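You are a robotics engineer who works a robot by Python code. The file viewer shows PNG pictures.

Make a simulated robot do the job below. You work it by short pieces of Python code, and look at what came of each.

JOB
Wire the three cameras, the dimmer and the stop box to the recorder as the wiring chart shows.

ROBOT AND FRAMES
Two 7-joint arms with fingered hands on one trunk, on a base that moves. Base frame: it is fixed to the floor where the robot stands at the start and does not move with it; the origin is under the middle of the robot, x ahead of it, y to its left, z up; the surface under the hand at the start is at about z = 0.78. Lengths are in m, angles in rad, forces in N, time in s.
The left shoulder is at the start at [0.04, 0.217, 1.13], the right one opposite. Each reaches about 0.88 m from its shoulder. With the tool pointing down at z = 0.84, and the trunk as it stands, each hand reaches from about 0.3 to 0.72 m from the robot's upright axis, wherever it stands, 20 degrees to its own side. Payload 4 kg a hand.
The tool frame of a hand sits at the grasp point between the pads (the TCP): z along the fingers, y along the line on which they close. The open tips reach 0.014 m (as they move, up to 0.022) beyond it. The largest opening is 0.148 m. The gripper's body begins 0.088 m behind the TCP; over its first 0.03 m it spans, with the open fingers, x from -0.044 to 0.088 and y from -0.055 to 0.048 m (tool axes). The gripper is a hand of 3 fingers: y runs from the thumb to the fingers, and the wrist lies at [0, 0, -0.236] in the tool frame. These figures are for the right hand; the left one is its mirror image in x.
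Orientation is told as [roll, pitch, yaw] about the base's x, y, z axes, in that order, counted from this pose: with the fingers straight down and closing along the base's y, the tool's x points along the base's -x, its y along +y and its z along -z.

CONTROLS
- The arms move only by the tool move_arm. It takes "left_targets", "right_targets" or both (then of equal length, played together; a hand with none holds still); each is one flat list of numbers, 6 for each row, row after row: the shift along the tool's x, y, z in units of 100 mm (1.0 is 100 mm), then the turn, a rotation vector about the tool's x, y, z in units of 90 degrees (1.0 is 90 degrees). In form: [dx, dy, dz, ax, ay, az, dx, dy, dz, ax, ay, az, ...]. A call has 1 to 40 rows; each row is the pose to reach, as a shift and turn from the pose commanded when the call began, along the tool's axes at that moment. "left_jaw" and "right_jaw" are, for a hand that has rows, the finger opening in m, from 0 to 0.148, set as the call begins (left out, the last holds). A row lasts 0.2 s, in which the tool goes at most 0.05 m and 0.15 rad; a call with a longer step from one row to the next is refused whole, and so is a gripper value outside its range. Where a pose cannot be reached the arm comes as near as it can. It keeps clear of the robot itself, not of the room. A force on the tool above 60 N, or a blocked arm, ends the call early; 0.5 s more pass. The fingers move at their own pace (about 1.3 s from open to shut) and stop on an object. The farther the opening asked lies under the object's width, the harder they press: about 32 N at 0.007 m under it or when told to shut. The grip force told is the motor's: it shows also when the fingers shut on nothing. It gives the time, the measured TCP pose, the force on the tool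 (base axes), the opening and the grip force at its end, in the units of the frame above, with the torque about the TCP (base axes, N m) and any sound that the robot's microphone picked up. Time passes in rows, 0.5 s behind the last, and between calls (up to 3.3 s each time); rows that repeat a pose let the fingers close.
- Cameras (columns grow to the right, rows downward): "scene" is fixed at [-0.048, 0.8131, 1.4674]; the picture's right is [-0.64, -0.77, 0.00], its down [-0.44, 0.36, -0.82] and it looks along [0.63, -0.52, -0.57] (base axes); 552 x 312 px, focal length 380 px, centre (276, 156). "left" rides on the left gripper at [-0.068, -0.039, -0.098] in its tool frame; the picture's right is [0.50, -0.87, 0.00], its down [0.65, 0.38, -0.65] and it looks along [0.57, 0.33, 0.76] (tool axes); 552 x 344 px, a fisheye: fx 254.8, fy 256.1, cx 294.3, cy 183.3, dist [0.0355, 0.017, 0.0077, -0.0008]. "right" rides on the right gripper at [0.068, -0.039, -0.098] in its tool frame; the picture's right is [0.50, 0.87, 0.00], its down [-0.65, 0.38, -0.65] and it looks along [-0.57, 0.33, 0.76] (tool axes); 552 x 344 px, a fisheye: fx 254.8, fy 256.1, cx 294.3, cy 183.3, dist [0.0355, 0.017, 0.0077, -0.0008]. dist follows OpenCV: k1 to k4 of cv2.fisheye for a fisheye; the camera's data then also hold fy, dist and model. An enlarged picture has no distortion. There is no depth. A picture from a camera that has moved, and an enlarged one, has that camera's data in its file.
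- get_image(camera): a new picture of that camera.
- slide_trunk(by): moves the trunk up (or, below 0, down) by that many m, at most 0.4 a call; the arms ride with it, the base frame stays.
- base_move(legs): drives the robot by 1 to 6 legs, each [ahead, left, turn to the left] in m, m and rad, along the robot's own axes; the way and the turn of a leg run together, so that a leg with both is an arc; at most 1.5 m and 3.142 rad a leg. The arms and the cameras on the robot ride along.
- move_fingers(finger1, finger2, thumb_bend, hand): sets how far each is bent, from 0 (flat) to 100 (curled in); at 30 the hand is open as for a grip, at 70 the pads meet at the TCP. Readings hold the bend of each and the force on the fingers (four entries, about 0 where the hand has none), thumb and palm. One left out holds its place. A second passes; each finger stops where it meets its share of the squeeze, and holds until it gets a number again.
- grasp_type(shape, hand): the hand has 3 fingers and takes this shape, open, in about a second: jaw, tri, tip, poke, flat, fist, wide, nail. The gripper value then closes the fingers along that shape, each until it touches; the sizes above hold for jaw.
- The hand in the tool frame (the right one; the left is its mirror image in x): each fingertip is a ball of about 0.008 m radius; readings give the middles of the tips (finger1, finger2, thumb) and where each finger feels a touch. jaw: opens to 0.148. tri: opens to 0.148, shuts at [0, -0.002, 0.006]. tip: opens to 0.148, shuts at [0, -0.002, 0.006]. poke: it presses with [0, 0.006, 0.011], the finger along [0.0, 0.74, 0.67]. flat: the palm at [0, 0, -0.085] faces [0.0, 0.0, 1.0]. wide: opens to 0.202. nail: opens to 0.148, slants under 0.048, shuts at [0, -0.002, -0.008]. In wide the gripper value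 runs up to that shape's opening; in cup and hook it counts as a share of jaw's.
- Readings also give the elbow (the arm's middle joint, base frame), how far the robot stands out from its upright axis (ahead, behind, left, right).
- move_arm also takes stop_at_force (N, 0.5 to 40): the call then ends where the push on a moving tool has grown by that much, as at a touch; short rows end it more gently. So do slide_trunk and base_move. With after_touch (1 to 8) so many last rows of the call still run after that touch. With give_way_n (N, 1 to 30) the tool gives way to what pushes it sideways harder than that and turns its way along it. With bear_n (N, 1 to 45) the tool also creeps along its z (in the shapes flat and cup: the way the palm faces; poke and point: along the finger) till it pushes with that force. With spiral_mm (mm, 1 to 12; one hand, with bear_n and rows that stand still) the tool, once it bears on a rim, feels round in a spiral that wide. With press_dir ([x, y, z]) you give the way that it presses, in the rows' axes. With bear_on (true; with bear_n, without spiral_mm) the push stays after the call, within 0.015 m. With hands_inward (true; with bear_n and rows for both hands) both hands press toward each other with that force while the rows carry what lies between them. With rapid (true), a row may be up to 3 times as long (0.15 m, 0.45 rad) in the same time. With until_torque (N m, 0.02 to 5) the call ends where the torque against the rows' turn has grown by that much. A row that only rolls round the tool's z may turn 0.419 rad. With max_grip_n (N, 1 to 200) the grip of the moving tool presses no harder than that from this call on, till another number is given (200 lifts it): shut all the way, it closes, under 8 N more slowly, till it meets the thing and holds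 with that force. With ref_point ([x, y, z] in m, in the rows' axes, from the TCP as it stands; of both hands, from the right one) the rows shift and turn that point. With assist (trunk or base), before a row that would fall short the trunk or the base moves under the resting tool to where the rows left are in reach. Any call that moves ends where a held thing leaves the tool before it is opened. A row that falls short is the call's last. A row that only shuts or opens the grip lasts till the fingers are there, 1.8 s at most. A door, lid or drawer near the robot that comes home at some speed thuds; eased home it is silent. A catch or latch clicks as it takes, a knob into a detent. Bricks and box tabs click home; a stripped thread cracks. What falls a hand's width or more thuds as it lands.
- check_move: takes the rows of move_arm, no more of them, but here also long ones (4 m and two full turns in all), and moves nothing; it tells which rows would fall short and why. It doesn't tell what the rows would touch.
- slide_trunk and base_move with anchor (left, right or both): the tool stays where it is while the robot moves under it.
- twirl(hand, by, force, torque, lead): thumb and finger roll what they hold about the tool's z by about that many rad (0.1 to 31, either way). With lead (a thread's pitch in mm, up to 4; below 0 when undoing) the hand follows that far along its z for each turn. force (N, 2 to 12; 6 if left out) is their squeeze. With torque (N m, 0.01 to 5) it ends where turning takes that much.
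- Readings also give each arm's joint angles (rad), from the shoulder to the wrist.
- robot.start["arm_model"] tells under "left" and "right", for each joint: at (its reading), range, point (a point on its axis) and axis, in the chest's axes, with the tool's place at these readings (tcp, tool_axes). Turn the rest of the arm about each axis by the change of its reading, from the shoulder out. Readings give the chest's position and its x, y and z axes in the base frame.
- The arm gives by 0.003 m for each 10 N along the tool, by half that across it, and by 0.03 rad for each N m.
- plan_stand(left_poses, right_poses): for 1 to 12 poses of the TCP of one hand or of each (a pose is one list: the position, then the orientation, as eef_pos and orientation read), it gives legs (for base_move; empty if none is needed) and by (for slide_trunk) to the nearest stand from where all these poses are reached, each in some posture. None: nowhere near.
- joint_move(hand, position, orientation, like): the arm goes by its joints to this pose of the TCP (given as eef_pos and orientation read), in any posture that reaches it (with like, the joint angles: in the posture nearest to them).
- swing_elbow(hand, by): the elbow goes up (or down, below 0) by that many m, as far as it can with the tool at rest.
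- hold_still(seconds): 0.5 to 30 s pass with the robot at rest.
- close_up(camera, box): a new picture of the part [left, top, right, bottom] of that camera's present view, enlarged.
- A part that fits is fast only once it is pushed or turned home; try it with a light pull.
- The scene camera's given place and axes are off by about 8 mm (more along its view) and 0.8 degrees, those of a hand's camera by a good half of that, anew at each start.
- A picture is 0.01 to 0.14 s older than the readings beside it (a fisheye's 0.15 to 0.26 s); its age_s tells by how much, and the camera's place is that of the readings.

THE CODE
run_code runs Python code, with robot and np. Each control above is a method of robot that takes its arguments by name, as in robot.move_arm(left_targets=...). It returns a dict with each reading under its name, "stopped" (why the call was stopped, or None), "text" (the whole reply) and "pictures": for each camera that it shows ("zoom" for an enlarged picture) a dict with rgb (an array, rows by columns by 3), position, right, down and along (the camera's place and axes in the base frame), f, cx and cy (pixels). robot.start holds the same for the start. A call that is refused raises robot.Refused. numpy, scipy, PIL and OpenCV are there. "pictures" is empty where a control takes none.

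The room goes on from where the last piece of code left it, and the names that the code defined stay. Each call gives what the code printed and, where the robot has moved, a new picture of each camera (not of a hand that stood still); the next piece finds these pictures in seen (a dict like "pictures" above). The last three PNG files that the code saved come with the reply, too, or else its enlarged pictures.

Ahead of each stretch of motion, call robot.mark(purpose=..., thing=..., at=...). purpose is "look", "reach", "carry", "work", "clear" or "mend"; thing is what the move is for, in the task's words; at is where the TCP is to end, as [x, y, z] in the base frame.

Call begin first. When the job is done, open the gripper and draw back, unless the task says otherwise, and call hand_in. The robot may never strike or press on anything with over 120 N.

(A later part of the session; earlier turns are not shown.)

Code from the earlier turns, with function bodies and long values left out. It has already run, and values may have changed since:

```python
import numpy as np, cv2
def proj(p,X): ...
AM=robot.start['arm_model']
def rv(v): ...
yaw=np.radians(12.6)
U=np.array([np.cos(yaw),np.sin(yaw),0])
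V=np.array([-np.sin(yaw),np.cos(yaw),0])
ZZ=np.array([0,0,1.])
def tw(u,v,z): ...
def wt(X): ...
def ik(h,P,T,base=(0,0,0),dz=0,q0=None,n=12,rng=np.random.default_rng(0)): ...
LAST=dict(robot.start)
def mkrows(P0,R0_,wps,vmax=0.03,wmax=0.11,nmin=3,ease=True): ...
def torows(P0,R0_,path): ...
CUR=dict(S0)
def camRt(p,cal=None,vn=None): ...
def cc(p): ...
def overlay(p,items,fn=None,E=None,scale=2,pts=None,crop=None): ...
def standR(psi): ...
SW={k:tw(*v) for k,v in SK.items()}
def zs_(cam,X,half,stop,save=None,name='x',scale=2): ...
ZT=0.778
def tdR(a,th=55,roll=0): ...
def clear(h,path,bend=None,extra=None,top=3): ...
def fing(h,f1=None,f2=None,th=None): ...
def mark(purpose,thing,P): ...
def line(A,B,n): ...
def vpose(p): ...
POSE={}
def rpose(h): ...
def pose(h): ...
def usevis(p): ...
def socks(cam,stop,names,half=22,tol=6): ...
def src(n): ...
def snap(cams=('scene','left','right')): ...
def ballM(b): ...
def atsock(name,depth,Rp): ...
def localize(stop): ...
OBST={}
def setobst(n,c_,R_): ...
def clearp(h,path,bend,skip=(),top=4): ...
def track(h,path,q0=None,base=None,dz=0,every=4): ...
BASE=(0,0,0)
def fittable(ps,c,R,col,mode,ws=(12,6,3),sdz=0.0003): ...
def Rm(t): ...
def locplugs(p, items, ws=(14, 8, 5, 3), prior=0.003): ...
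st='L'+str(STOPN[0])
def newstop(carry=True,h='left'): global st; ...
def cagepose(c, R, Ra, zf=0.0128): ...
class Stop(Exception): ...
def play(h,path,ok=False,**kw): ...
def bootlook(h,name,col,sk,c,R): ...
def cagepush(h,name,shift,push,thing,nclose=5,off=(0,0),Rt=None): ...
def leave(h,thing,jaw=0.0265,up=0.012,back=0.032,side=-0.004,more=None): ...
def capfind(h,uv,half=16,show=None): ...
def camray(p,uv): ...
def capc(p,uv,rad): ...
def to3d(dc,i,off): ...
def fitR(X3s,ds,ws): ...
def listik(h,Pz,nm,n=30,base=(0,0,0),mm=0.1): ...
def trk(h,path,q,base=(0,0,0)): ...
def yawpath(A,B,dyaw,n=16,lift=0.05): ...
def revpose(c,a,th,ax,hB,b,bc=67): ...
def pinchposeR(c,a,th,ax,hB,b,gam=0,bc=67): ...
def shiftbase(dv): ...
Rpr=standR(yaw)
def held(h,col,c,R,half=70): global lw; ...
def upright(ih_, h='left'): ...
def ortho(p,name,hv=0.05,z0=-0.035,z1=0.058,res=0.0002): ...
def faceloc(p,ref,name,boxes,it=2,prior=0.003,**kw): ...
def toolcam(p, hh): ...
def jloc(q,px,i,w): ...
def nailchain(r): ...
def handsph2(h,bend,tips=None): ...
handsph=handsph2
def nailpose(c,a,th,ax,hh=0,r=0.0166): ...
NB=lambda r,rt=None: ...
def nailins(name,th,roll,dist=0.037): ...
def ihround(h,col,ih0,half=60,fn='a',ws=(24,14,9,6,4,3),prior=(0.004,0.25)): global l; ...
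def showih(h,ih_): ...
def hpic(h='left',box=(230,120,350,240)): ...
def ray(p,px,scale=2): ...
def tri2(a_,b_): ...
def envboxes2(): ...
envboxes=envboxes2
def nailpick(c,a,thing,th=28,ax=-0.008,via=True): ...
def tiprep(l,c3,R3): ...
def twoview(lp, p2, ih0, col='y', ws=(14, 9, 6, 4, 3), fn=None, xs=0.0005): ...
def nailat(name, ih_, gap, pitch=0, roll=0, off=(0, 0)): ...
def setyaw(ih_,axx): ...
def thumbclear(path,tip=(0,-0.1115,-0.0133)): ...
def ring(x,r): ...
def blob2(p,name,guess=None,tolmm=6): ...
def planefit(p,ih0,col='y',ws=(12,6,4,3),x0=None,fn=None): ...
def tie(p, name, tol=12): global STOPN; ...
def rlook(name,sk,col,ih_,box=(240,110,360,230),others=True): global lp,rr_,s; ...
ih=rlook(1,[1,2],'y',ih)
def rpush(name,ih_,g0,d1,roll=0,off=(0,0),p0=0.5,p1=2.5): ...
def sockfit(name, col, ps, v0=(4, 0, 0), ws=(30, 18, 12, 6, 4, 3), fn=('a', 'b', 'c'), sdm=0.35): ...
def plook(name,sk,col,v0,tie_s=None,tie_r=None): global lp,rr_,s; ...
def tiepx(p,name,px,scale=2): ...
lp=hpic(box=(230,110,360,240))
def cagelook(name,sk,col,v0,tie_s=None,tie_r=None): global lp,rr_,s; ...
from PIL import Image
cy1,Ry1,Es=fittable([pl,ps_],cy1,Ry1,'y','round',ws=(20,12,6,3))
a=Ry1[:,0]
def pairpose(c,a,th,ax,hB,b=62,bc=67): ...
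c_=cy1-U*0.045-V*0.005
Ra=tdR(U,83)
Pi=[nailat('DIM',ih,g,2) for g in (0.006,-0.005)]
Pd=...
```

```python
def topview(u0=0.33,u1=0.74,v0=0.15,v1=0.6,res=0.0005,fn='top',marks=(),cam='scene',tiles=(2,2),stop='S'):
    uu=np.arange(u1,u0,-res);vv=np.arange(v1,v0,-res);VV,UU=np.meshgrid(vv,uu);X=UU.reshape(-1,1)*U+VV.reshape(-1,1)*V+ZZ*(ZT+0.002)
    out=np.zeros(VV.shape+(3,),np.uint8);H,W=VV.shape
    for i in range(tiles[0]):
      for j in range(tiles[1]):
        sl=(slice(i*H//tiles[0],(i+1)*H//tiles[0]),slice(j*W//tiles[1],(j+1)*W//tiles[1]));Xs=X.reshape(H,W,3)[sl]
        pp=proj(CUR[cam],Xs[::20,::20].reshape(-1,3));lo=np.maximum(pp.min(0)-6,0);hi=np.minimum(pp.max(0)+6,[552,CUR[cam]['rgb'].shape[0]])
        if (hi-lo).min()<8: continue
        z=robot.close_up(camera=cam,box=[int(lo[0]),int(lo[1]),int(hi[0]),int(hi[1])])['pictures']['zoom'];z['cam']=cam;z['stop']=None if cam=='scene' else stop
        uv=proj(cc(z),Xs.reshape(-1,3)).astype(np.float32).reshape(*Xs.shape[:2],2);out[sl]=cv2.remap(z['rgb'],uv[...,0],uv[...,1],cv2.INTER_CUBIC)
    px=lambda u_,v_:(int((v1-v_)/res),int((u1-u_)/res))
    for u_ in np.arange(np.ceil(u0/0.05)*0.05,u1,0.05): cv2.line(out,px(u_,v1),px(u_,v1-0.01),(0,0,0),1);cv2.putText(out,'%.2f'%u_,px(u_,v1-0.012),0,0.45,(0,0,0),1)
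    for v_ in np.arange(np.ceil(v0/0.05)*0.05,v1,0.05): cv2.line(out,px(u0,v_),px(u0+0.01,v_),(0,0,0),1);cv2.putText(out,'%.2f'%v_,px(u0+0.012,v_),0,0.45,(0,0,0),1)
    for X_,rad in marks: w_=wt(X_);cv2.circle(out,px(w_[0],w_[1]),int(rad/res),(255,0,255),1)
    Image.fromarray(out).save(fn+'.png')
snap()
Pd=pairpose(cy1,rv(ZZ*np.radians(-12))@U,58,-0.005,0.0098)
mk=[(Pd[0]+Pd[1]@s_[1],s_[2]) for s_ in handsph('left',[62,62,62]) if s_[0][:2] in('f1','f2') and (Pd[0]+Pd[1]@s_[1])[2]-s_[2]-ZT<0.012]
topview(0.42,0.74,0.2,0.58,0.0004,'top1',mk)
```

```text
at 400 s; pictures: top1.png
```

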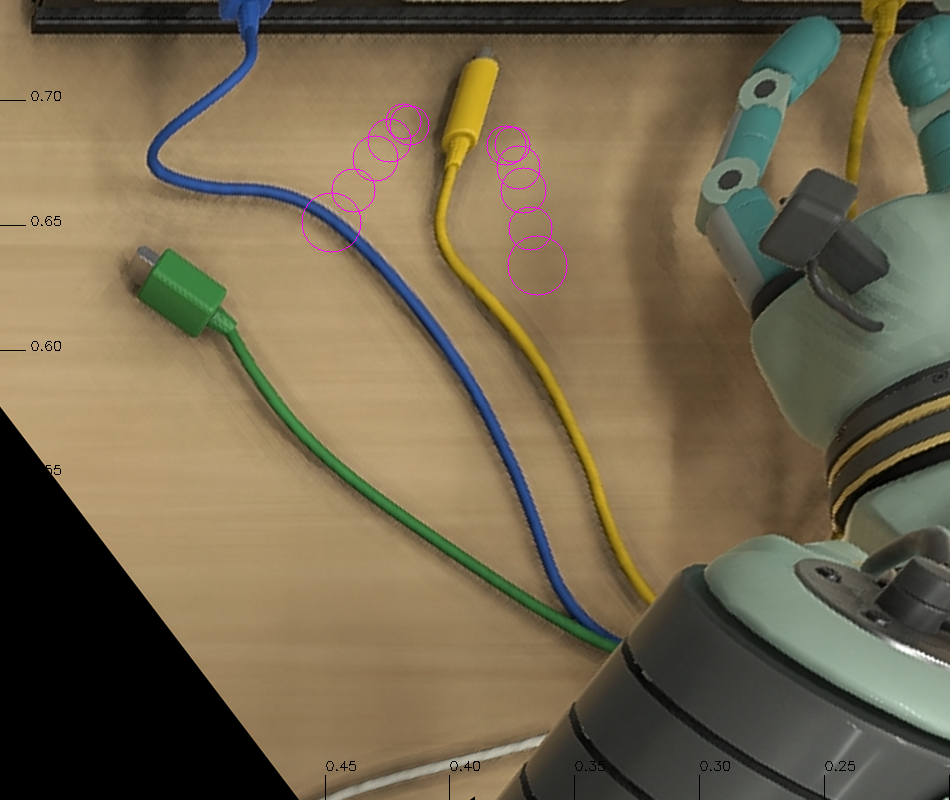

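```python
usevis(lp)
P0,R0_=pose('left')
aD=rv(ZZ*np.radians(-12))@U
Pd=pairpose(cy1,aD,58,-0.004,0.0104)
wps=[(P0-U*0.022+ZZ*0.008,R0_),(tw(0.650,0.30,0.858),tdR(U,78)),(tw(0.672,0.385,0.842),tdR(aD,63)),(Pd[0]+ZZ*0.016-aD*0.002,Pd[1])]
path=mkrows(P0,R0_,wps,vmax=0.02,wmax=0.09)
path2=line(path[-1],Pd,4)
print(len(path));clearp('left',path+path2,[62,62,62],skip=());track('left',path+path2,every=3)
r=robot.check_move(left_targets=torows(P0,R0_,path+path2));print(r['text'])
```

```text
visual-read tcp mm [ 0.  -0.2 -1.1] [-0.01  0.15 -0.02]
11
   plugs mm: [('y1', 5.3, 'f1ball', 13), ('y2', 8.4, 'f1ball', 0), ('g2', 41.8, 'f1prox', 14), ('in3', 47.3, 'f2dip', 0)]
   clearance mm: [('table', np.float64(0.7), 'f1tip', 14), ('dim', np.float64(5.2), 'thtip', 14), ('rail', np.float64(17.7), 'thtip', 14)]
    2 [ 1.07  1.16 -1.82  1.96 -0.18 -1.41 -0.64] elb [0.31 0.48 1.04] m 0.56 dq 0.05
    5 [ 1.23  1.35 -1.87  1.88 -0.21 -0.83 -0.88] elb [0.27 0.52 1.09] m 0.63 dq 0.24
    8 [ 1.38  1.39 -1.97  1.65 -0.18 -0.31 -1.16] elb [0.26 0.53 1.1 ] m 0.60 dq 0.09
    11 [ 1.4   1.34 -2.02  1.56 -0.13 -0.27 -1.19] elb [0.28 0.52 1.1 ] m 0.54 dq 0.03
    14 [ 1.32  1.32 -1.95  1.53 -0.2  -0.27 -1.13] elb [0.28 0.51 1.09] m 0.61 dq 0.03
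every row is in reach
left fingertips at the last pose, as now bent (base frame): [[0.575, 0.566, 0.789], [0.576, 0.526, 0.789], [0.593, 0.547, 0.817]]
at 400 s; pictures: scene
```

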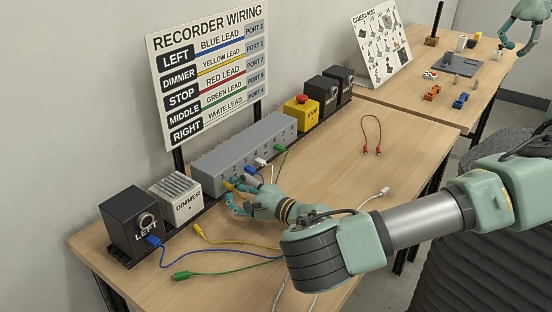

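```python
Pd=pairpose(cy1,aD,58,-0.006,0.0104)
wps=[(P0-U*0.022+ZZ*0.008,R0_),(tw(0.650,0.30,0.858),tdR(U,78)),(tw(0.670,0.385,0.842),tdR(aD,63)),(Pd[0]+ZZ*0.016-aD*0.002,Pd[1])]
path=mkrows(P0,R0_,wps,vmax=0.02,wmax=0.09)
mark('reach','yellow plug for the dimmer',Pd[0])
r=play('left',path+[path[-1]])
newstop(False,'left');pl=zs_('left',cy1,50,st,name='x');E=locplugs(pl,[(cy1,Ry1,'y')]);overlay(pl,[(cy1,Ry1,'y')],'a',E);usevis(pl)
s=zs_('scene',SW[1]-U*0.015,14,'S',name='s');s['stop']='Ts1';cS,RS,vS=sockfit(1,'y',[s],v0=(9,0,0),ws=(9,6,4,3),fn=('b',))
```

```text
t 402.7 stopped None | uvz [0.6835 0.3978 0.818 ] F(uvz) [ 0.4 -0.4  0.1] T [ 0.03 -0.04 -0.02] w 0.0239 gf 0.0
   q [1.414, 1.365, -1.998, 1.59, -0.019, -0.267, -1.321] elb [0.265 0.519 1.097] bend [62.0, 62.0, 63.0] ff [0.1, 0.1, 0.0, 0.1, 0.0, 0.0] tips [[-0.0196, 0.0107, 0.0061], [0.0199, 0.0111, 0.0059], [-0.0003, -0.022, 0.0068]]
   > left joints allow a turn about the tool's z of: [2.269, -6.283]
   err mm(uvz) [-0.4  0.3 -0.8] deg [0.03 0.19 0.08] rows 12
  cam shift [ 2.82 -0.51 -2.52] med 0.62 [167]
  visual-read tcp mm [ 2.6 -1.4 -3.2] [-0.04  0.03 -0.09]
  depth 9.6 pitch 3.1 yaw 1.9 mouth v -0.06 z 0.04 n [95] med 0.30 centre off (v,z) mm [-0.5 -0.8]
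at 403 s; pictures: scene, left, a.png, b.png
```

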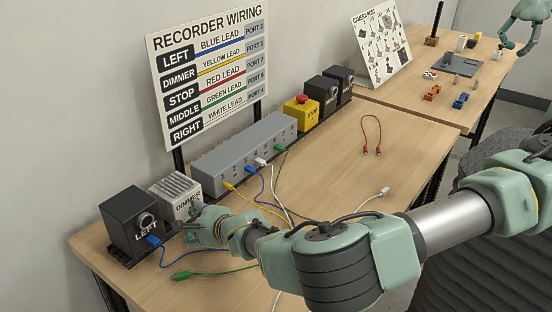

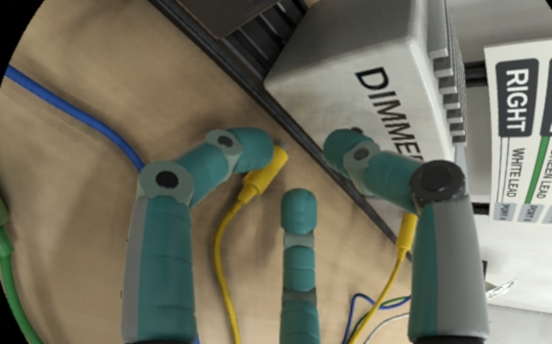

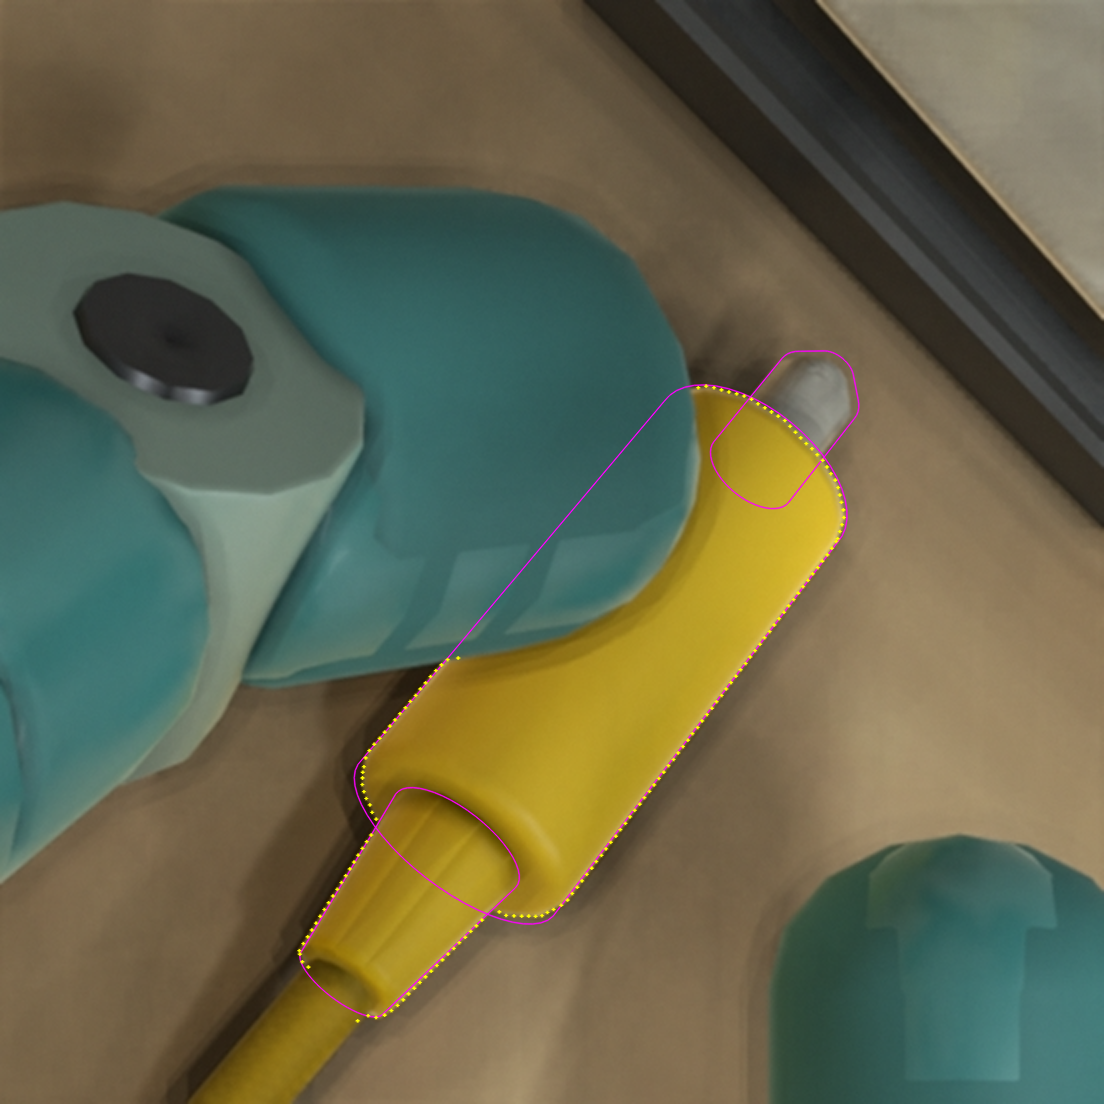

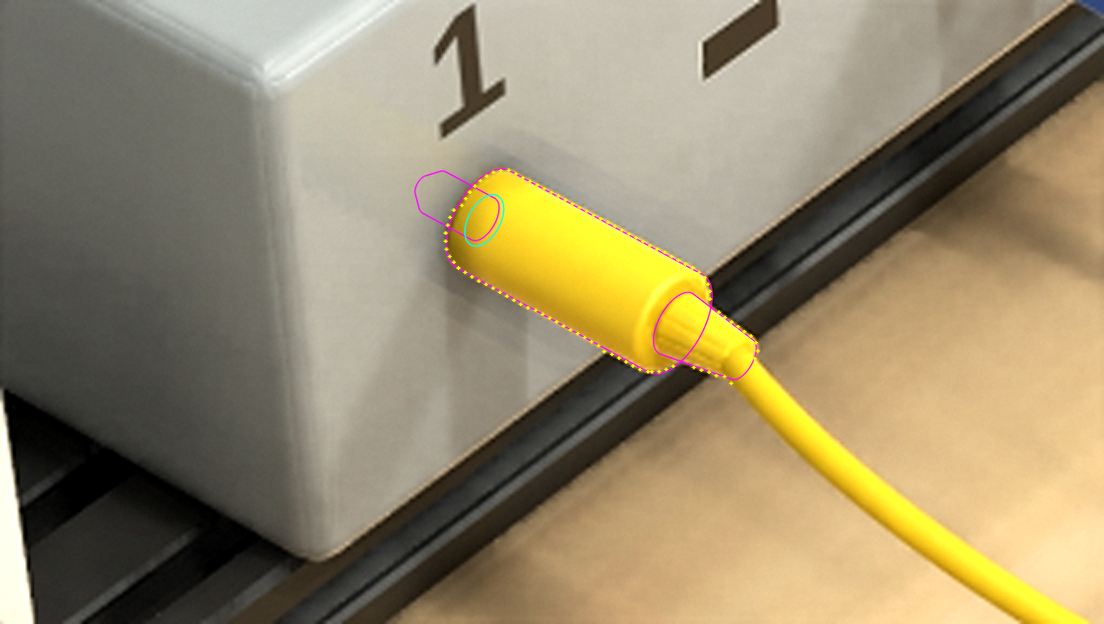

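```python
Pr,Rr=rpose('left');POSE['left']=(LAST['clock'],(Pr+U*0.0005-V*0.0008-ZZ*0.0005,Rr))
P0,R0_=pose('left')
path=mkrows(P0,R0_,[Pd],vmax=0.006,nmin=4)
r=play('left',path,stop_at_force=3,ok=True)
if not r['stopped']:
    r=fing('left',68,68);print(LAST['left_touch'])
z=robot.close_up(camera='left',box=[230,100,370,240])
```

```text
t 404.1 stopped None | uvz [0.6849 0.3974 0.8023] F(uvz) [ 0.8  0.1 -0.1] T [0.02 0.01 0.04] w 0.0239 gf 0.0
   q [1.299, 1.344, -1.906, 1.555, -0.124, -0.262, -1.234] elb [0.271 0.517 1.088] bend [62.0, 62.0, 63.0] ff [0.0, 0.0, 0.0, 0.0, 0.0, 0.0] tips [[-0.0196, 0.0107, 0.0061], [0.0199, 0.0111, 0.0059], [-0.0003, -0.022, 0.0068]]
   > left joints allow a turn about the tool's z of: [2.443, -6.283]
   err mm(uvz) [-0.4 -0.3  0.1] deg [ 0.04 -0.01  0.2 ] rows 4
t 405.3 stopped None | uvz [0.6847 0.3971 0.8027] F(uvz) [ 0.8  0.4 -0.2] T [-0.01 -0.01  0.  ] w 0.0125 gf 5.1
   q [1.299, 1.346, -1.906, 1.555, -0.122, -0.264, -1.234] elb [0.271 0.517 1.088] bend [69.0, 68.0, 63.0] ff [5.0, 4.9, 0.0, 0.1, 0.1, 0.0] tips [[-0.0088, 0.003, 0.0063], [0.0094, 0.0059, 0.0061], [-0.0003, -0.022, 0.0068]]
[[-0.0047, 0.0071, 0.0131], [0.0053, 0.0089, 0.0135], None]
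at 405 s; pictures: scene, left, 1604_zoom.png
```

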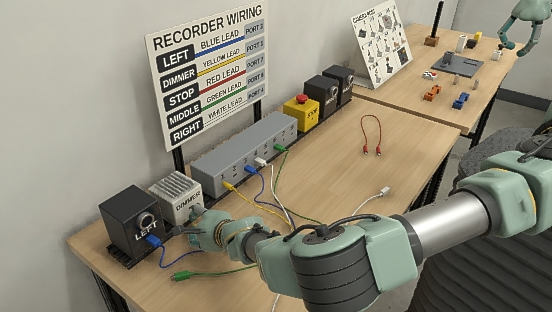

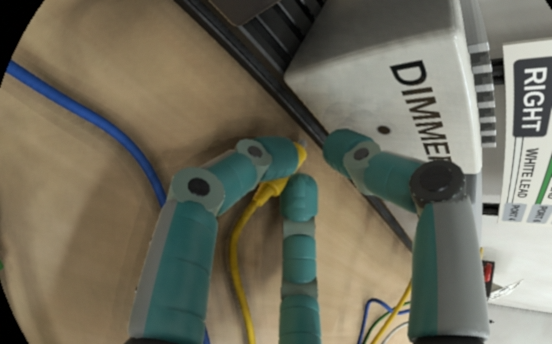

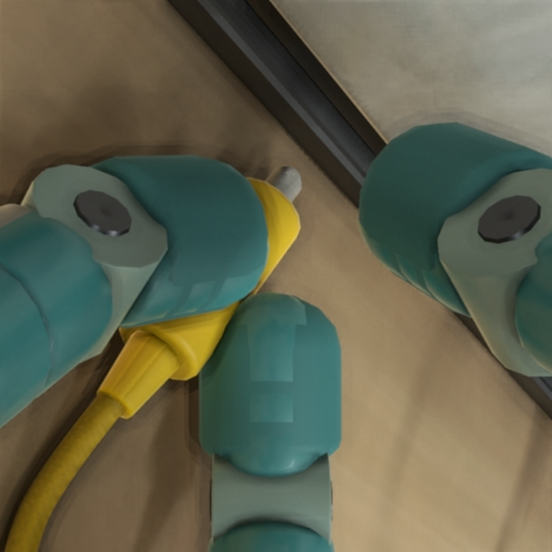

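```python
P0,R0_=pose('left')
cN=tw(0.652,0.364,cy1[2]);Rz=rv(ZZ*np.radians(14))
Pe=(cN+Rz@(P0-cy1),Rz@R0_)
path=mkrows(P0,R0_,[Pe],vmax=0.008,wmax=0.05)
track('left',path,every=3)
mark('carry','yellow plug for the dimmer',Pe[0])
r=play('left',path);print(LAST['left_touch'])
r=fing('left',62,62)
newstop(False,'left');cy1=cN;Ry1=Rz@Ry1
pl=zs_('left',cy1,60,st,name='x')
cy1,Ry1,Es=fittable([pl],cy1,Ry1,'y','round',ws=(24,16,9,6,3));overlay(pl,[(cy1,Ry1,'y')],'a',Es[0])
```

```text
2 [ 1.29  1.34 -1.92  1.66 -0.02 -0.47 -1.19] elb [0.27 0.52 1.09] m 0.65 dq 0.10
    5 [ 1.27  1.33 -1.91  1.82  0.14 -0.79 -1.1 ] elb [0.27 0.52 1.09] m 0.65 dq 0.10
    7 [ 1.26  1.32 -1.91  1.86  0.18 -0.89 -1.06] elb [0.28 0.51 1.09] m 0.65 dq 0.03
t 406.9 stopped stopped in row 6 (left hand): the held thing left the tool; the commanded pose is now the measured one | uvz [0.6688 0.3872 0.8064] F(uvz) [1.5 3.1 7.1] T [ 0.11 -0.04 -0.05] w 0.0176 gf 3.5
   q [1.389, 1.354, -2.011, 1.707, 0.028, -0.522, -1.178] elb [0.267 0.516 1.094] bend [64.0, 68.0, 63.0] ff [7.1, 0.0, 0.1, 0.0, 0.0, 0.0] tips [[-0.0157, 0.0061, 0.0079], [0.0103, 0.0052, 0.0062], [-0.0003, -0.022, 0.0068]]
   > left joints allow a turn about the tool's z of: [2.269, -6.283]
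   > stopped in row 6 (left hand): the held thing left the tool; the commanded pose is now the measured one
   err mm(uvz) [25.3 23.2  3.7] deg [0.22 6.66 4.08] rows 8
Traceback (most recent call last):
  File "code381", line 7, in <module>
    r=play('left',path);print(LAST['left_touch'])
  File "code274", line 5, in play
    if r['stopped'] and not ok: raise Stop(r['stopped'])
                                ^^^^^^^^^^^^^^^^^^^^^^^^
Stop: stopped in row 6 (left hand): the held thing left the tool; the commanded pose is now the measured one
at 407 s; pictures: scene, left
```

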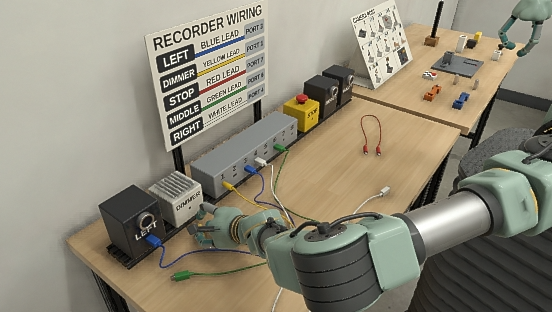

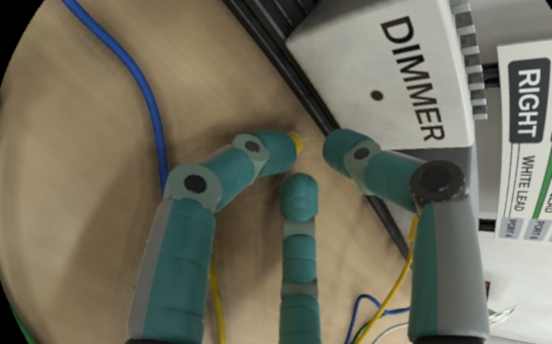

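```python
print(LAST['left_touch'])
z=robot.close_up(camera='left',box=[170,100,370,300]);Image.fromarray(z['pictures']['zoom']['rgb']).save('d1.png')
snap();s=zs_('scene',tw(0.675,0.395,0.79),30,'S',name='s');Image.fromarray(s['rgb']).resize((1104,624)).save('d2.png')
Pr,Rr=rpose('left')
for t_ in LAST['left_touch']+LAST['left_fingertips']:
    if t_ is not None: print(wt(Pr+Rr@np.array(t_)).round(4))
```

```text
[[-0.014, 0.0114, 0.0113], None, None]
[0.6738 0.4007 0.7908]
[0.6739 0.4024 0.7971]
[0.6702 0.3767 0.7987]
[0.6861 0.3856 0.8215]
at 407 s; pictures: d1.png, d2.png
```

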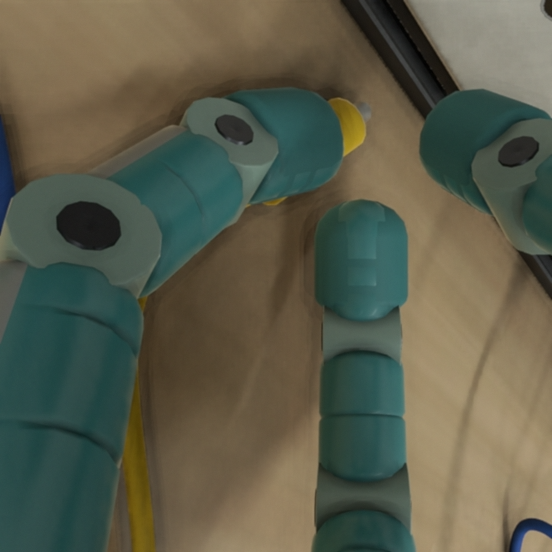

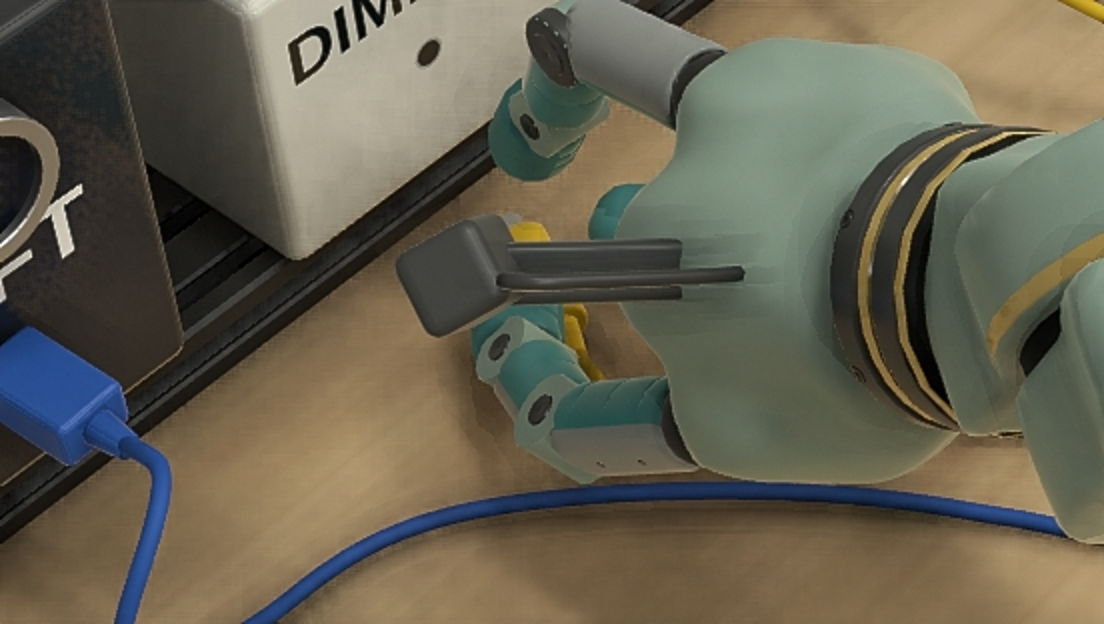

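```python
POSE.pop('left',None);P0,R0_=pose('left')
Ph=(tw(0.674,0.397,0.820),tdR(aD,58))
mark('mend','yellow plug for the dimmer',Ph[0])
r=play('left',mkrows(P0,R0_,[(P0+ZZ*0.008,R0_),Ph],vmax=0.008))
r=fing('left',62,62)
newstop(False,'left');socks('left',st,['DIM'],tol=6);localize(st)
cy1=tw(0.684,0.398,cy1[2]);Ry1=standR(yaw+np.radians(-16))
pl=zs_('left',cy1,55,st,name='x');ps_=zs_('scene',cy1,16,'S',name='s')
cy1,Ry1,Es=fittable([pl],cy1,Ry1,'y','round',ws=(40,24,16,9,6,3));overlay(pl,[(cy1,Ry1,'y')],'a',Es[0]);overlay(ps_,[(cy1,Ry1,'y')],'b')
```

```text
t 408.2 stopped None | uvz [0.674  0.3952 0.8152] F(uvz) [ 0.6 -0.   0.1] T [ 0.05 -0.    0.  ] w 0.0265 gf 0.1
   q [1.445, 1.382, -2.035, 1.628, -0.007, -0.281, -1.326] elb [0.26  0.522 1.102] bend [67.0, 68.0, 63.0] ff [0.0, 0.0, 0.0, 0.0, 0.0, 0.0] tips [[-0.0061, 0.0184, 0.0052], [0.0103, 0.0052, 0.0062], [-0.0003, -0.022, 0.0068]]
   > left joints allow a turn about the tool's z of: [2.269, -6.283]
   err mm(uvz) [-0.  -1.8 -4.8] deg [-0.48  0.32 -0.  ] rows 3
t 410.0 stopped None | uvz [0.6743 0.395  0.8157] F(uvz) [ 0.4 -0.8 -1. ] T [-0.01 -0.01  0.02] w 0.0247 gf 0.1
   q [1.447, 1.382, -2.037, 1.628, -0.005, -0.283, -1.326] elb [0.26  0.522 1.102] bend [62.0, 62.0, 63.0] ff [0.0, 0.1, 0.0, 0.0, 0.0, 0.0] tips [[-0.0201, 0.0121, 0.0063], [0.0203, 0.011, 0.0061], [-0.0003, -0.022, 0.0068]]
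  s DIM [25.  -2.1]
  loc L121 [-1.1  0.   0.2] [-0.01 -0.1  -0.02] res 0.4
  table fit uvz [0.684  0.398  0.7852] yaw -16.0 dz 0.0 n [0] med 0.00
at 410 s; pictures: scene, left, a.png, b.png
```

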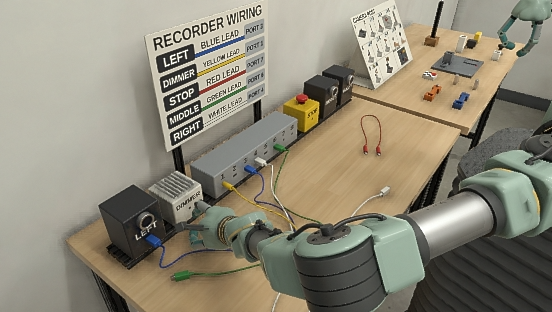

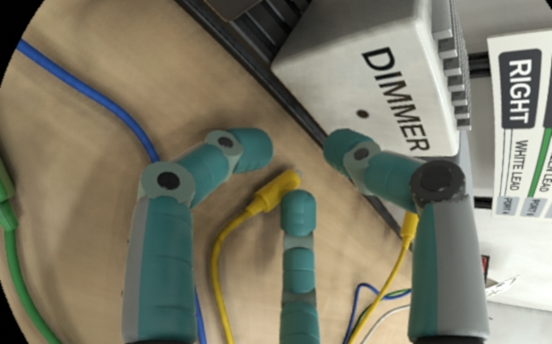

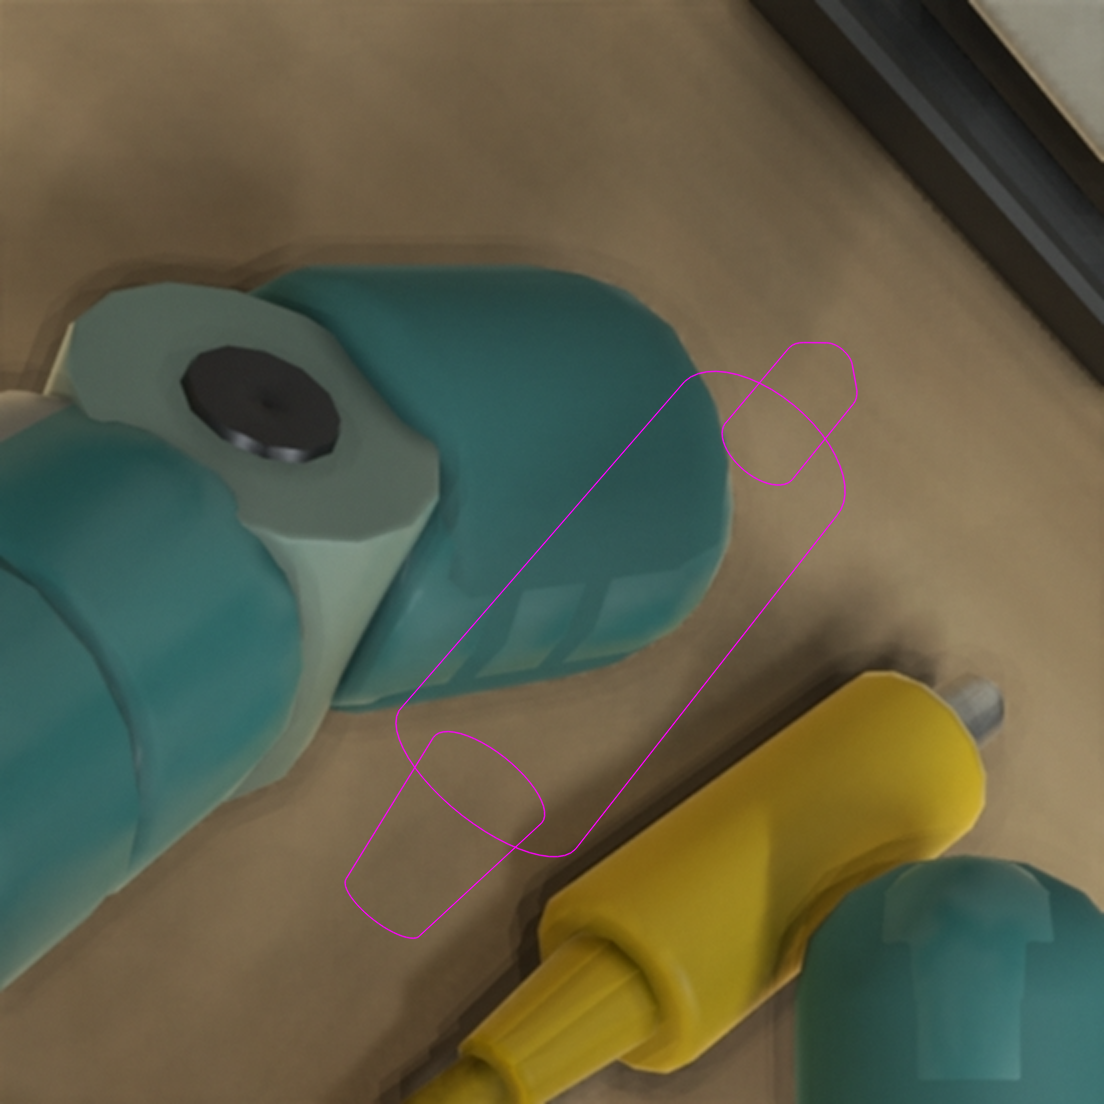

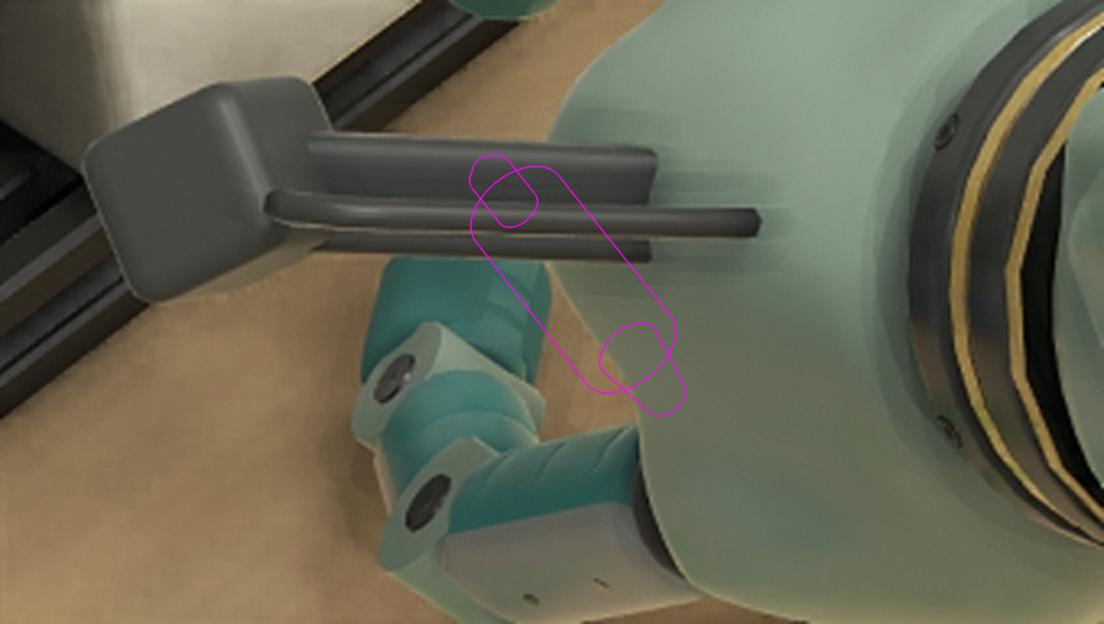

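```python
def ontable(p,px,py,hz,scale=2):
    o,C=camRt(p);d=C@np.array([(px/scale-p['cx'])/p['f'],(py/scale-p['cy'])/p['f'],1]);return o+d*(ZT+hz-o[2])/d[2]
A_=ontable(pl,620,990,0.0068);B_=ontable(pl,925,745,0.0068);cy1=(A_+B_)/2;Ry1=standR(np.arctan2(*(B_-A_)[1::-1]));print(wt(cy1),np.linalg.norm(A_-B_))
pl=zs_('left',cy1,45,st,name='x')
cy1,Ry1,Es=fittable([pl],cy1,Ry1,'y','round',ws=(30,16,9,6,3));overlay(pl,[(cy1,Ry1,'y')],'a',Es[0])
for th in (26,30):
    Pk=nailpose(cy1,Ry1[:,0],th,-0.004);print('nail',th);clear('left',[Pk],NB(0.0175),top=4)
    print(ik('left',*Pk,BASE,q0=np.array([1.07,1.22,-1.32,1.5,1.46,-1.12,-2.22]),n=1))
```

```text
[0.6766 0.379  0.7852] 0.03067852524151557
  table fit uvz [0.6759 0.3799 0.7854] yaw -32.4 dz 0.3 n [198] med 0.92
nail 26
   clearance mm: [('dim', np.float64(-2.7), 'cam', 0), ('LEFT', np.float64(-1.0), 'cam', 0), ('table', np.float64(-0.4), 'f1dist', 0), ('rail', np.float64(14.7), 'thdip', 0)]
[]
nail 30
   clearance mm: [('LEFT', np.float64(-1.7), 'cam', 0), ('table', np.float64(-0.9), 'f1dist', 0), ('dim', np.float64(3.2), 'cam', 0), ('rail', np.float64(17.5), 'thdip', 0)]
[]
at 410 s; pictures: a.png
```

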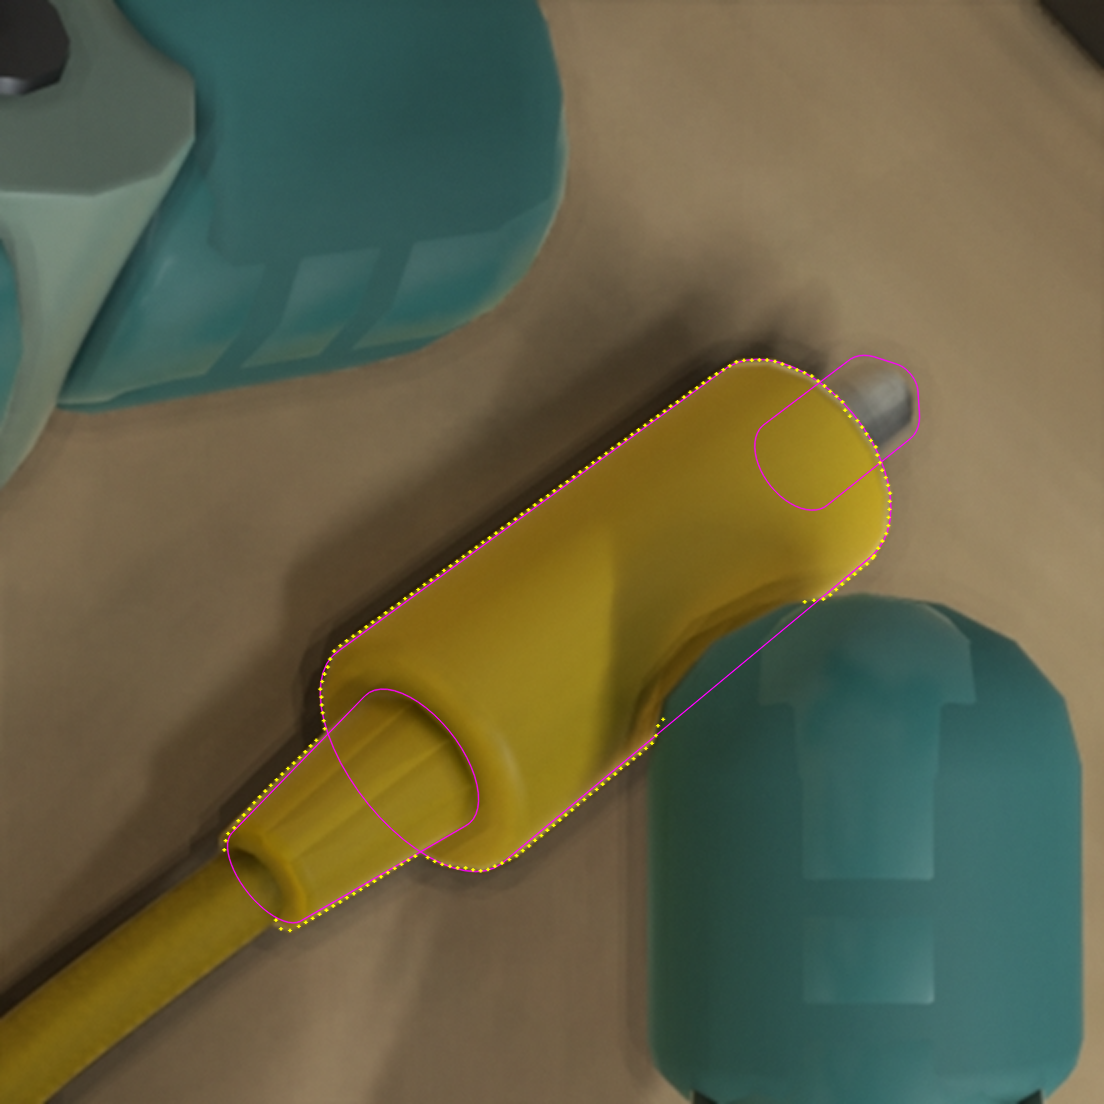

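```python
setobst('y1',cy1,Ry1)
print([s_ for s_ in handsph('left',NB(0.0175)) if s_[0]=='cam'])
for th in (26,29,32,35):
  for hd in (-32,-28,-24):
    a_=rv(ZZ*np.radians(hd))@U
    Pk=nailpose(cy1,a_,th,-0.004);S=handsph('left',NB(0.0175));B=envboxes();res={}
    for nm,c_,r__ in S:
        X=wt(Pk[0]+Pk[1]@c_)
        for k,(lo,hi) in B.items():
            d=np.linalg.norm(X-np.clip(X,lo,hi))-r__
            if (k not in res) or d<res[k][0]: res[k]=(round(d*1000,1),nm)
    print(th,hd,wt(Pk[0]+Pk[1]@np.array([-0.068,-0.039,-0.098])).round(3),sorted([(float(v[0]),k,v[1]) for k,v in res.items()])[:3])
```

```text
[('cam', array([-0.076, -0.043, -0.104]), 0.02)]
26 -32 [0.71  0.439 0.89 ] [(-2.3, 'dim', 'cam'), (-1.1, 'LEFT', 'cam'), (59.4, 'rail', 'thprox')]
26 -28 [0.706 0.441 0.89 ] [(-1.8, 'dim', 'thpip'), (-1.5, 'LEFT', 'cam'), (59.1, 'rail', 'thprox')]
26 -24 [0.701 0.443 0.89 ] [(-3.0, 'dim', 'thpip'), (-0.1, 'LEFT', 'cam'), (58.8, 'rail', 'thprox')]
29 -32 [0.705 0.442 0.89 ] [(-1.8, 'LEFT', 'cam'), (19.3, 'dim', 'thprox'), (62.2, 'rail', 'thprox')]
29 -28 [0.701 0.444 0.89 ] [(-0.1, 'LEFT', 'cam'), (18.7, 'dim', 'thprox'), (61.9, 'rail', 'thprox')]
29 -24 [0.696 0.445 0.89 ] [(-0.0, 'dim', 'thpip'), (61.6, 'rail', 'thprox'), (64.9, 'rec', 'thprox')]
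32 -32 [0.701 0.445 0.89 ] [(-0.6, 'LEFT', 'cam'), (22.9, 'dim', 'thprox'), (64.8, 'rail', 'thprox')]
32 -28 [0.696 0.446 0.89 ] [(22.4, 'dim', 'thprox'), (64.6, 'rail', 'thprox'), (67.4, 'rec', 'thprox')]
32 -24 [0.691 0.447 0.89 ] [(22.0, 'dim', 'thprox'), (64.4, 'rail', 'thprox'), (68.0, 'rec', 'thprox')]
35 -32 [0.696 0.447 0.889] [(26.5, 'dim', 'thprox'), (67.4, 'rail', 'thprox'), (70.6, 'rec', 'thprox')]
35 -28 [0.691 0.449 0.889] [(26.2, 'dim', 'thprox'), (67.2, 'rail', 'thprox'), (70.9, 'rec', 'thprox')]
35 -24 [0.686 0.45  0.889] [(25.9, 'dim', 'thprox'), (67.1, 'rail', 'thprox'), (71.2, 'rec', 'thprox')]
at 410 s; pictures: none, as the robot has not moved
```

```python
usevis(pl);P0,R0_=pose('left')
aD=rv(ZZ*np.radians(-28))@U
Pd=pairpose(cy1,aD,58,-0.003,0.0098)
path=mkrows(P0,R0_,[(Pd[0]+ZZ*0.012,Pd[1]),(Pd[0]+ZZ*0.004,Pd[1])],vmax=0.006,wmax=0.07)+[(Pd[0]+ZZ*x_,Pd[1]) for x_ in (0.002,0.0005,-0.001,-0.002,-0.003)]
clearp('left',path,[62,62,62]);track('left',path,every=3)
```

```text
visual-read tcp mm [ 0.6  0.4 -0.6] [-0.01  0.14  0.05]
   plugs mm: [('y1', 0.1, 'f2tip', 0), ('g2', 36.2, 'f1base', 11), ('inLEFT', 45.4, 'cam', 11), ('y2', 86.7, 'f2tip', 3)]
   clearance mm: [('table', np.float64(-2.9), 'f1tip', 11), ('dim', np.float64(18.5), 'thtip', 0), ('rail', np.float64(31.2), 'thtip', 11)]
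    2 [ 1.16  1.37 -1.72  1.49 -0.24  0.05 -1.42] elb [0.26 0.52 1.09] m 0.85 dq 0.15
    5 [ 1.05  1.36 -1.6   1.43 -0.23  0.17 -1.55] elb [0.26 0.52 1.08] m 0.97 dq 0.04
    8 [ 1.    1.35 -1.55  1.42 -0.21  0.17 -1.58] elb [0.26 0.52 1.07] m 1.01 dq 0.01
    11 [ 0.97  1.34 -1.53  1.41 -0.2   0.17 -1.6 ] elb [0.26 0.52 1.07] m 1.04 dq 0.01
at 410 s; pictures: none, as the robot has not moved
```

```python
path=mkrows(P0,R0_,[(Pd[0]+ZZ*0.0165,Pd[1])],vmax=0.007,wmax=0.07)
mark('mend','yellow plug for the dimmer',Pd[0])
r=play('left',path)
newstop(True,'left');pl=zs_('left',cy1,45,st,name='x')
c2,R2,Es=fittable([pl],cy1,Ry1,'y','round',ws=(24,16,9,6,3));overlay(pl,[(c2,R2,'y')],'a',Es[0]);print(wt(c2-cy1)*1000)
```

```text
t 411.5 stopped None | uvz [0.6739 0.3799 0.8191] F(uvz) [0.  0.5 0.5] T [ 0.04  0.01 -0.01] w 0.0247 gf 0.0
   q [1.218, 1.389, -1.749, 1.475, -0.293, 0.161, -1.454] elb [0.26  0.525 1.087] bend [62.0, 62.0, 63.0] ff [0.1, 0.0, 0.1, 0.1, 0.0, 0.1] tips [[-0.0201, 0.0121, 0.0063], [0.0203, 0.011, 0.0061], [-0.0003, -0.022, 0.0068]]
   > left joints allow a turn about the tool's z of: [2.269, -5.585]
   err mm(uvz) [ 2.6 -1.7  0.9] deg [-0.09  0.33 -0.11] rows 5
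  table fit uvz [0.6741 0.3811 0.7853] yaw -32.6 dz 0.2 n [184] med 0.90
[-1.7552  1.2495 -0.0834]
at 412 s; pictures: scene, left, a.png
```

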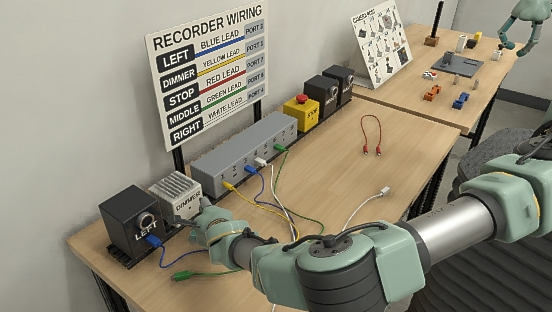

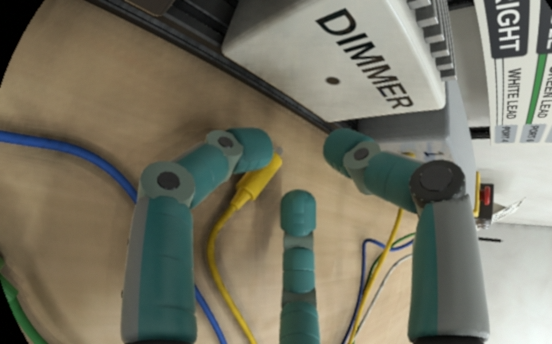

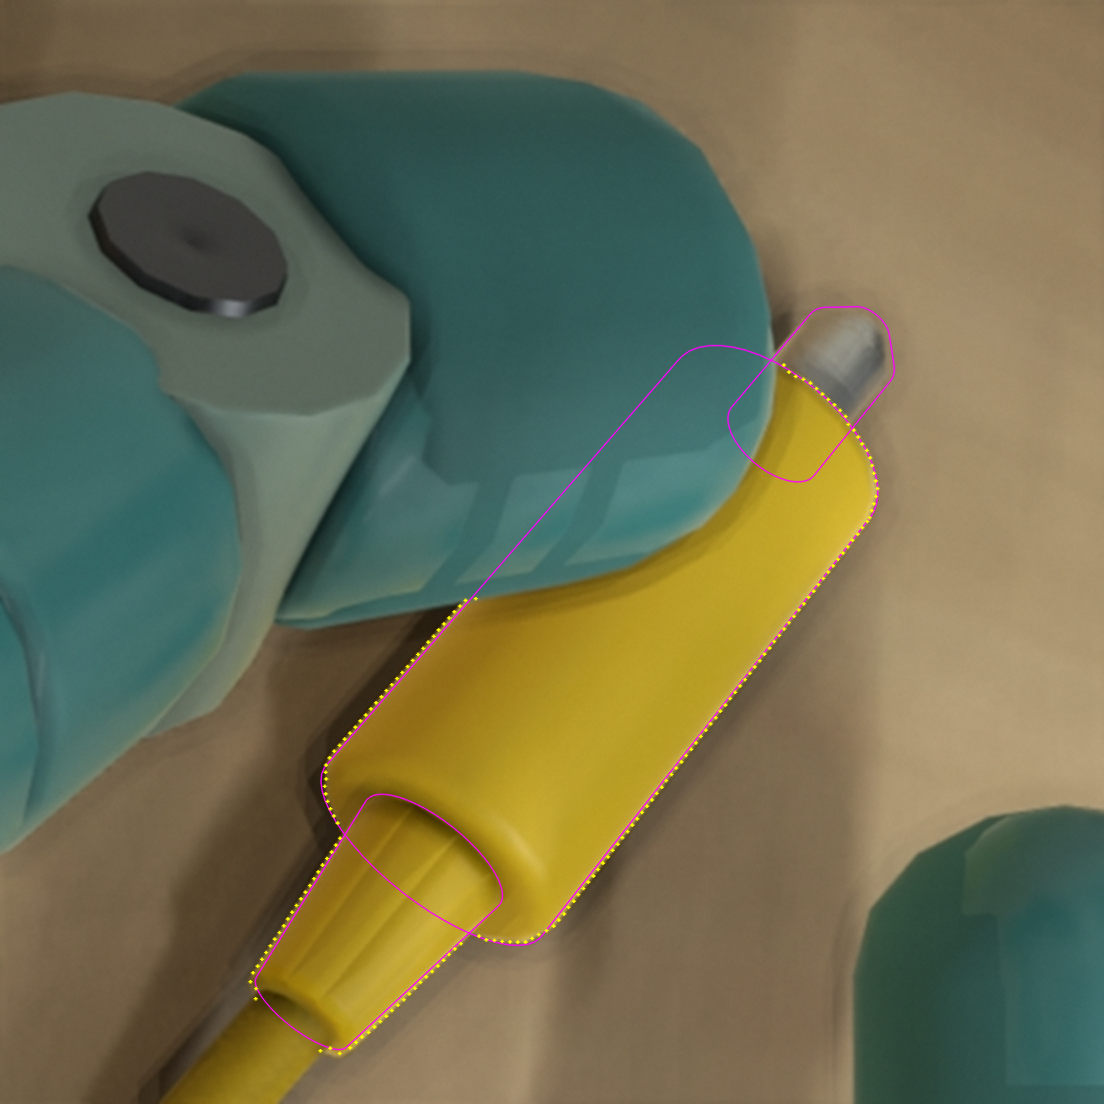

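```python
newstop(True,'left');pl=zs_('left',cy1,45,st,name='x')
c2,R2,Es=fittable([pl],cy1,Ry1,'y','round',ws=(24,16,9,6,3));print(wt(c2-cy1)*1000,'age',pl.get('age_s'))
Pv=vpose(pl);print(wt(Pv[0]),wt(pose('left')[0]),wt(path[-1][0]))
```

```text
table fit uvz [0.6741 0.3811 0.7853] yaw -32.6 dz 0.2 n [184] med 0.92
[-1.7506  1.2399 -0.0879] age 0.225
[0.6712 0.3826 0.8176] [0.672  0.382  0.8176] [0.672  0.382  0.8176]
at 412 s; pictures: 1632_zoom.png
```

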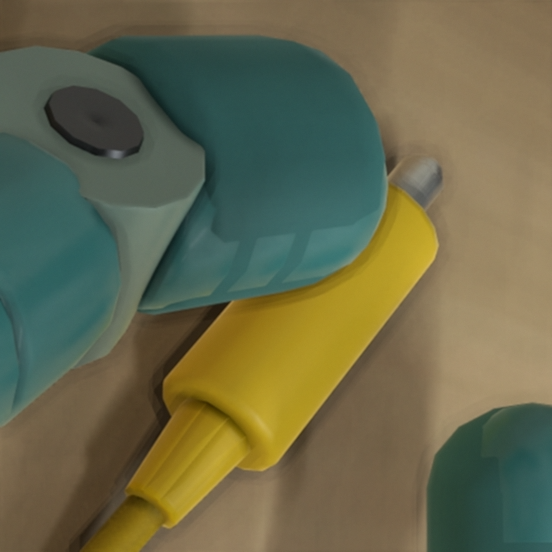

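```python
cy1,Ry1=c2,R2;POSE['left']=(LAST['clock'],vpose(pl));P0,R0_=pose('left')
Pd=pairpose(cy1,aD,58,-0.003,0.0098)
path=mkrows(P0,R0_,[(Pd[0]+ZZ*0.003,Pd[1])],vmax=0.006,wmax=0.07)+[(Pd[0]+ZZ*x_,Pd[1]) for x_ in (0.001,-0.0005,-0.0015,-0.0025)]
r=play('left',path,stop_at_force=6,ok=True);print(LAST['left_touch'])
```

```text
t 413.3 stopped None | uvz [0.6721 0.3804 0.8008] F(uvz) [0.2 0.1 0. ] T [-0.   -0.01  0.01] w 0.0242 gf 0.2
   q [1.033, 1.368, -1.576, 1.447, -0.209, 0.157, -1.576] elb [0.258 0.522 1.073] bend [62.0, 62.0, 63.0] ff [0.4, 0.1, 0.0, 0.0, 0.1, 0.0] tips [[-0.0199, 0.0108, 0.0062], [0.0203, 0.011, 0.0061], [-0.0003, -0.022, 0.0068]]
   > left joints allow a turn about the tool's z of: [2.094, -5.76]
   err mm(uvz) [-0.9 -0.1  0.8] deg [ 0.03 -0.13  0.27] rows 7
[[-0.0233, 0.0186, 0.011], None, None]
at 413 s; pictures: scene, left
```

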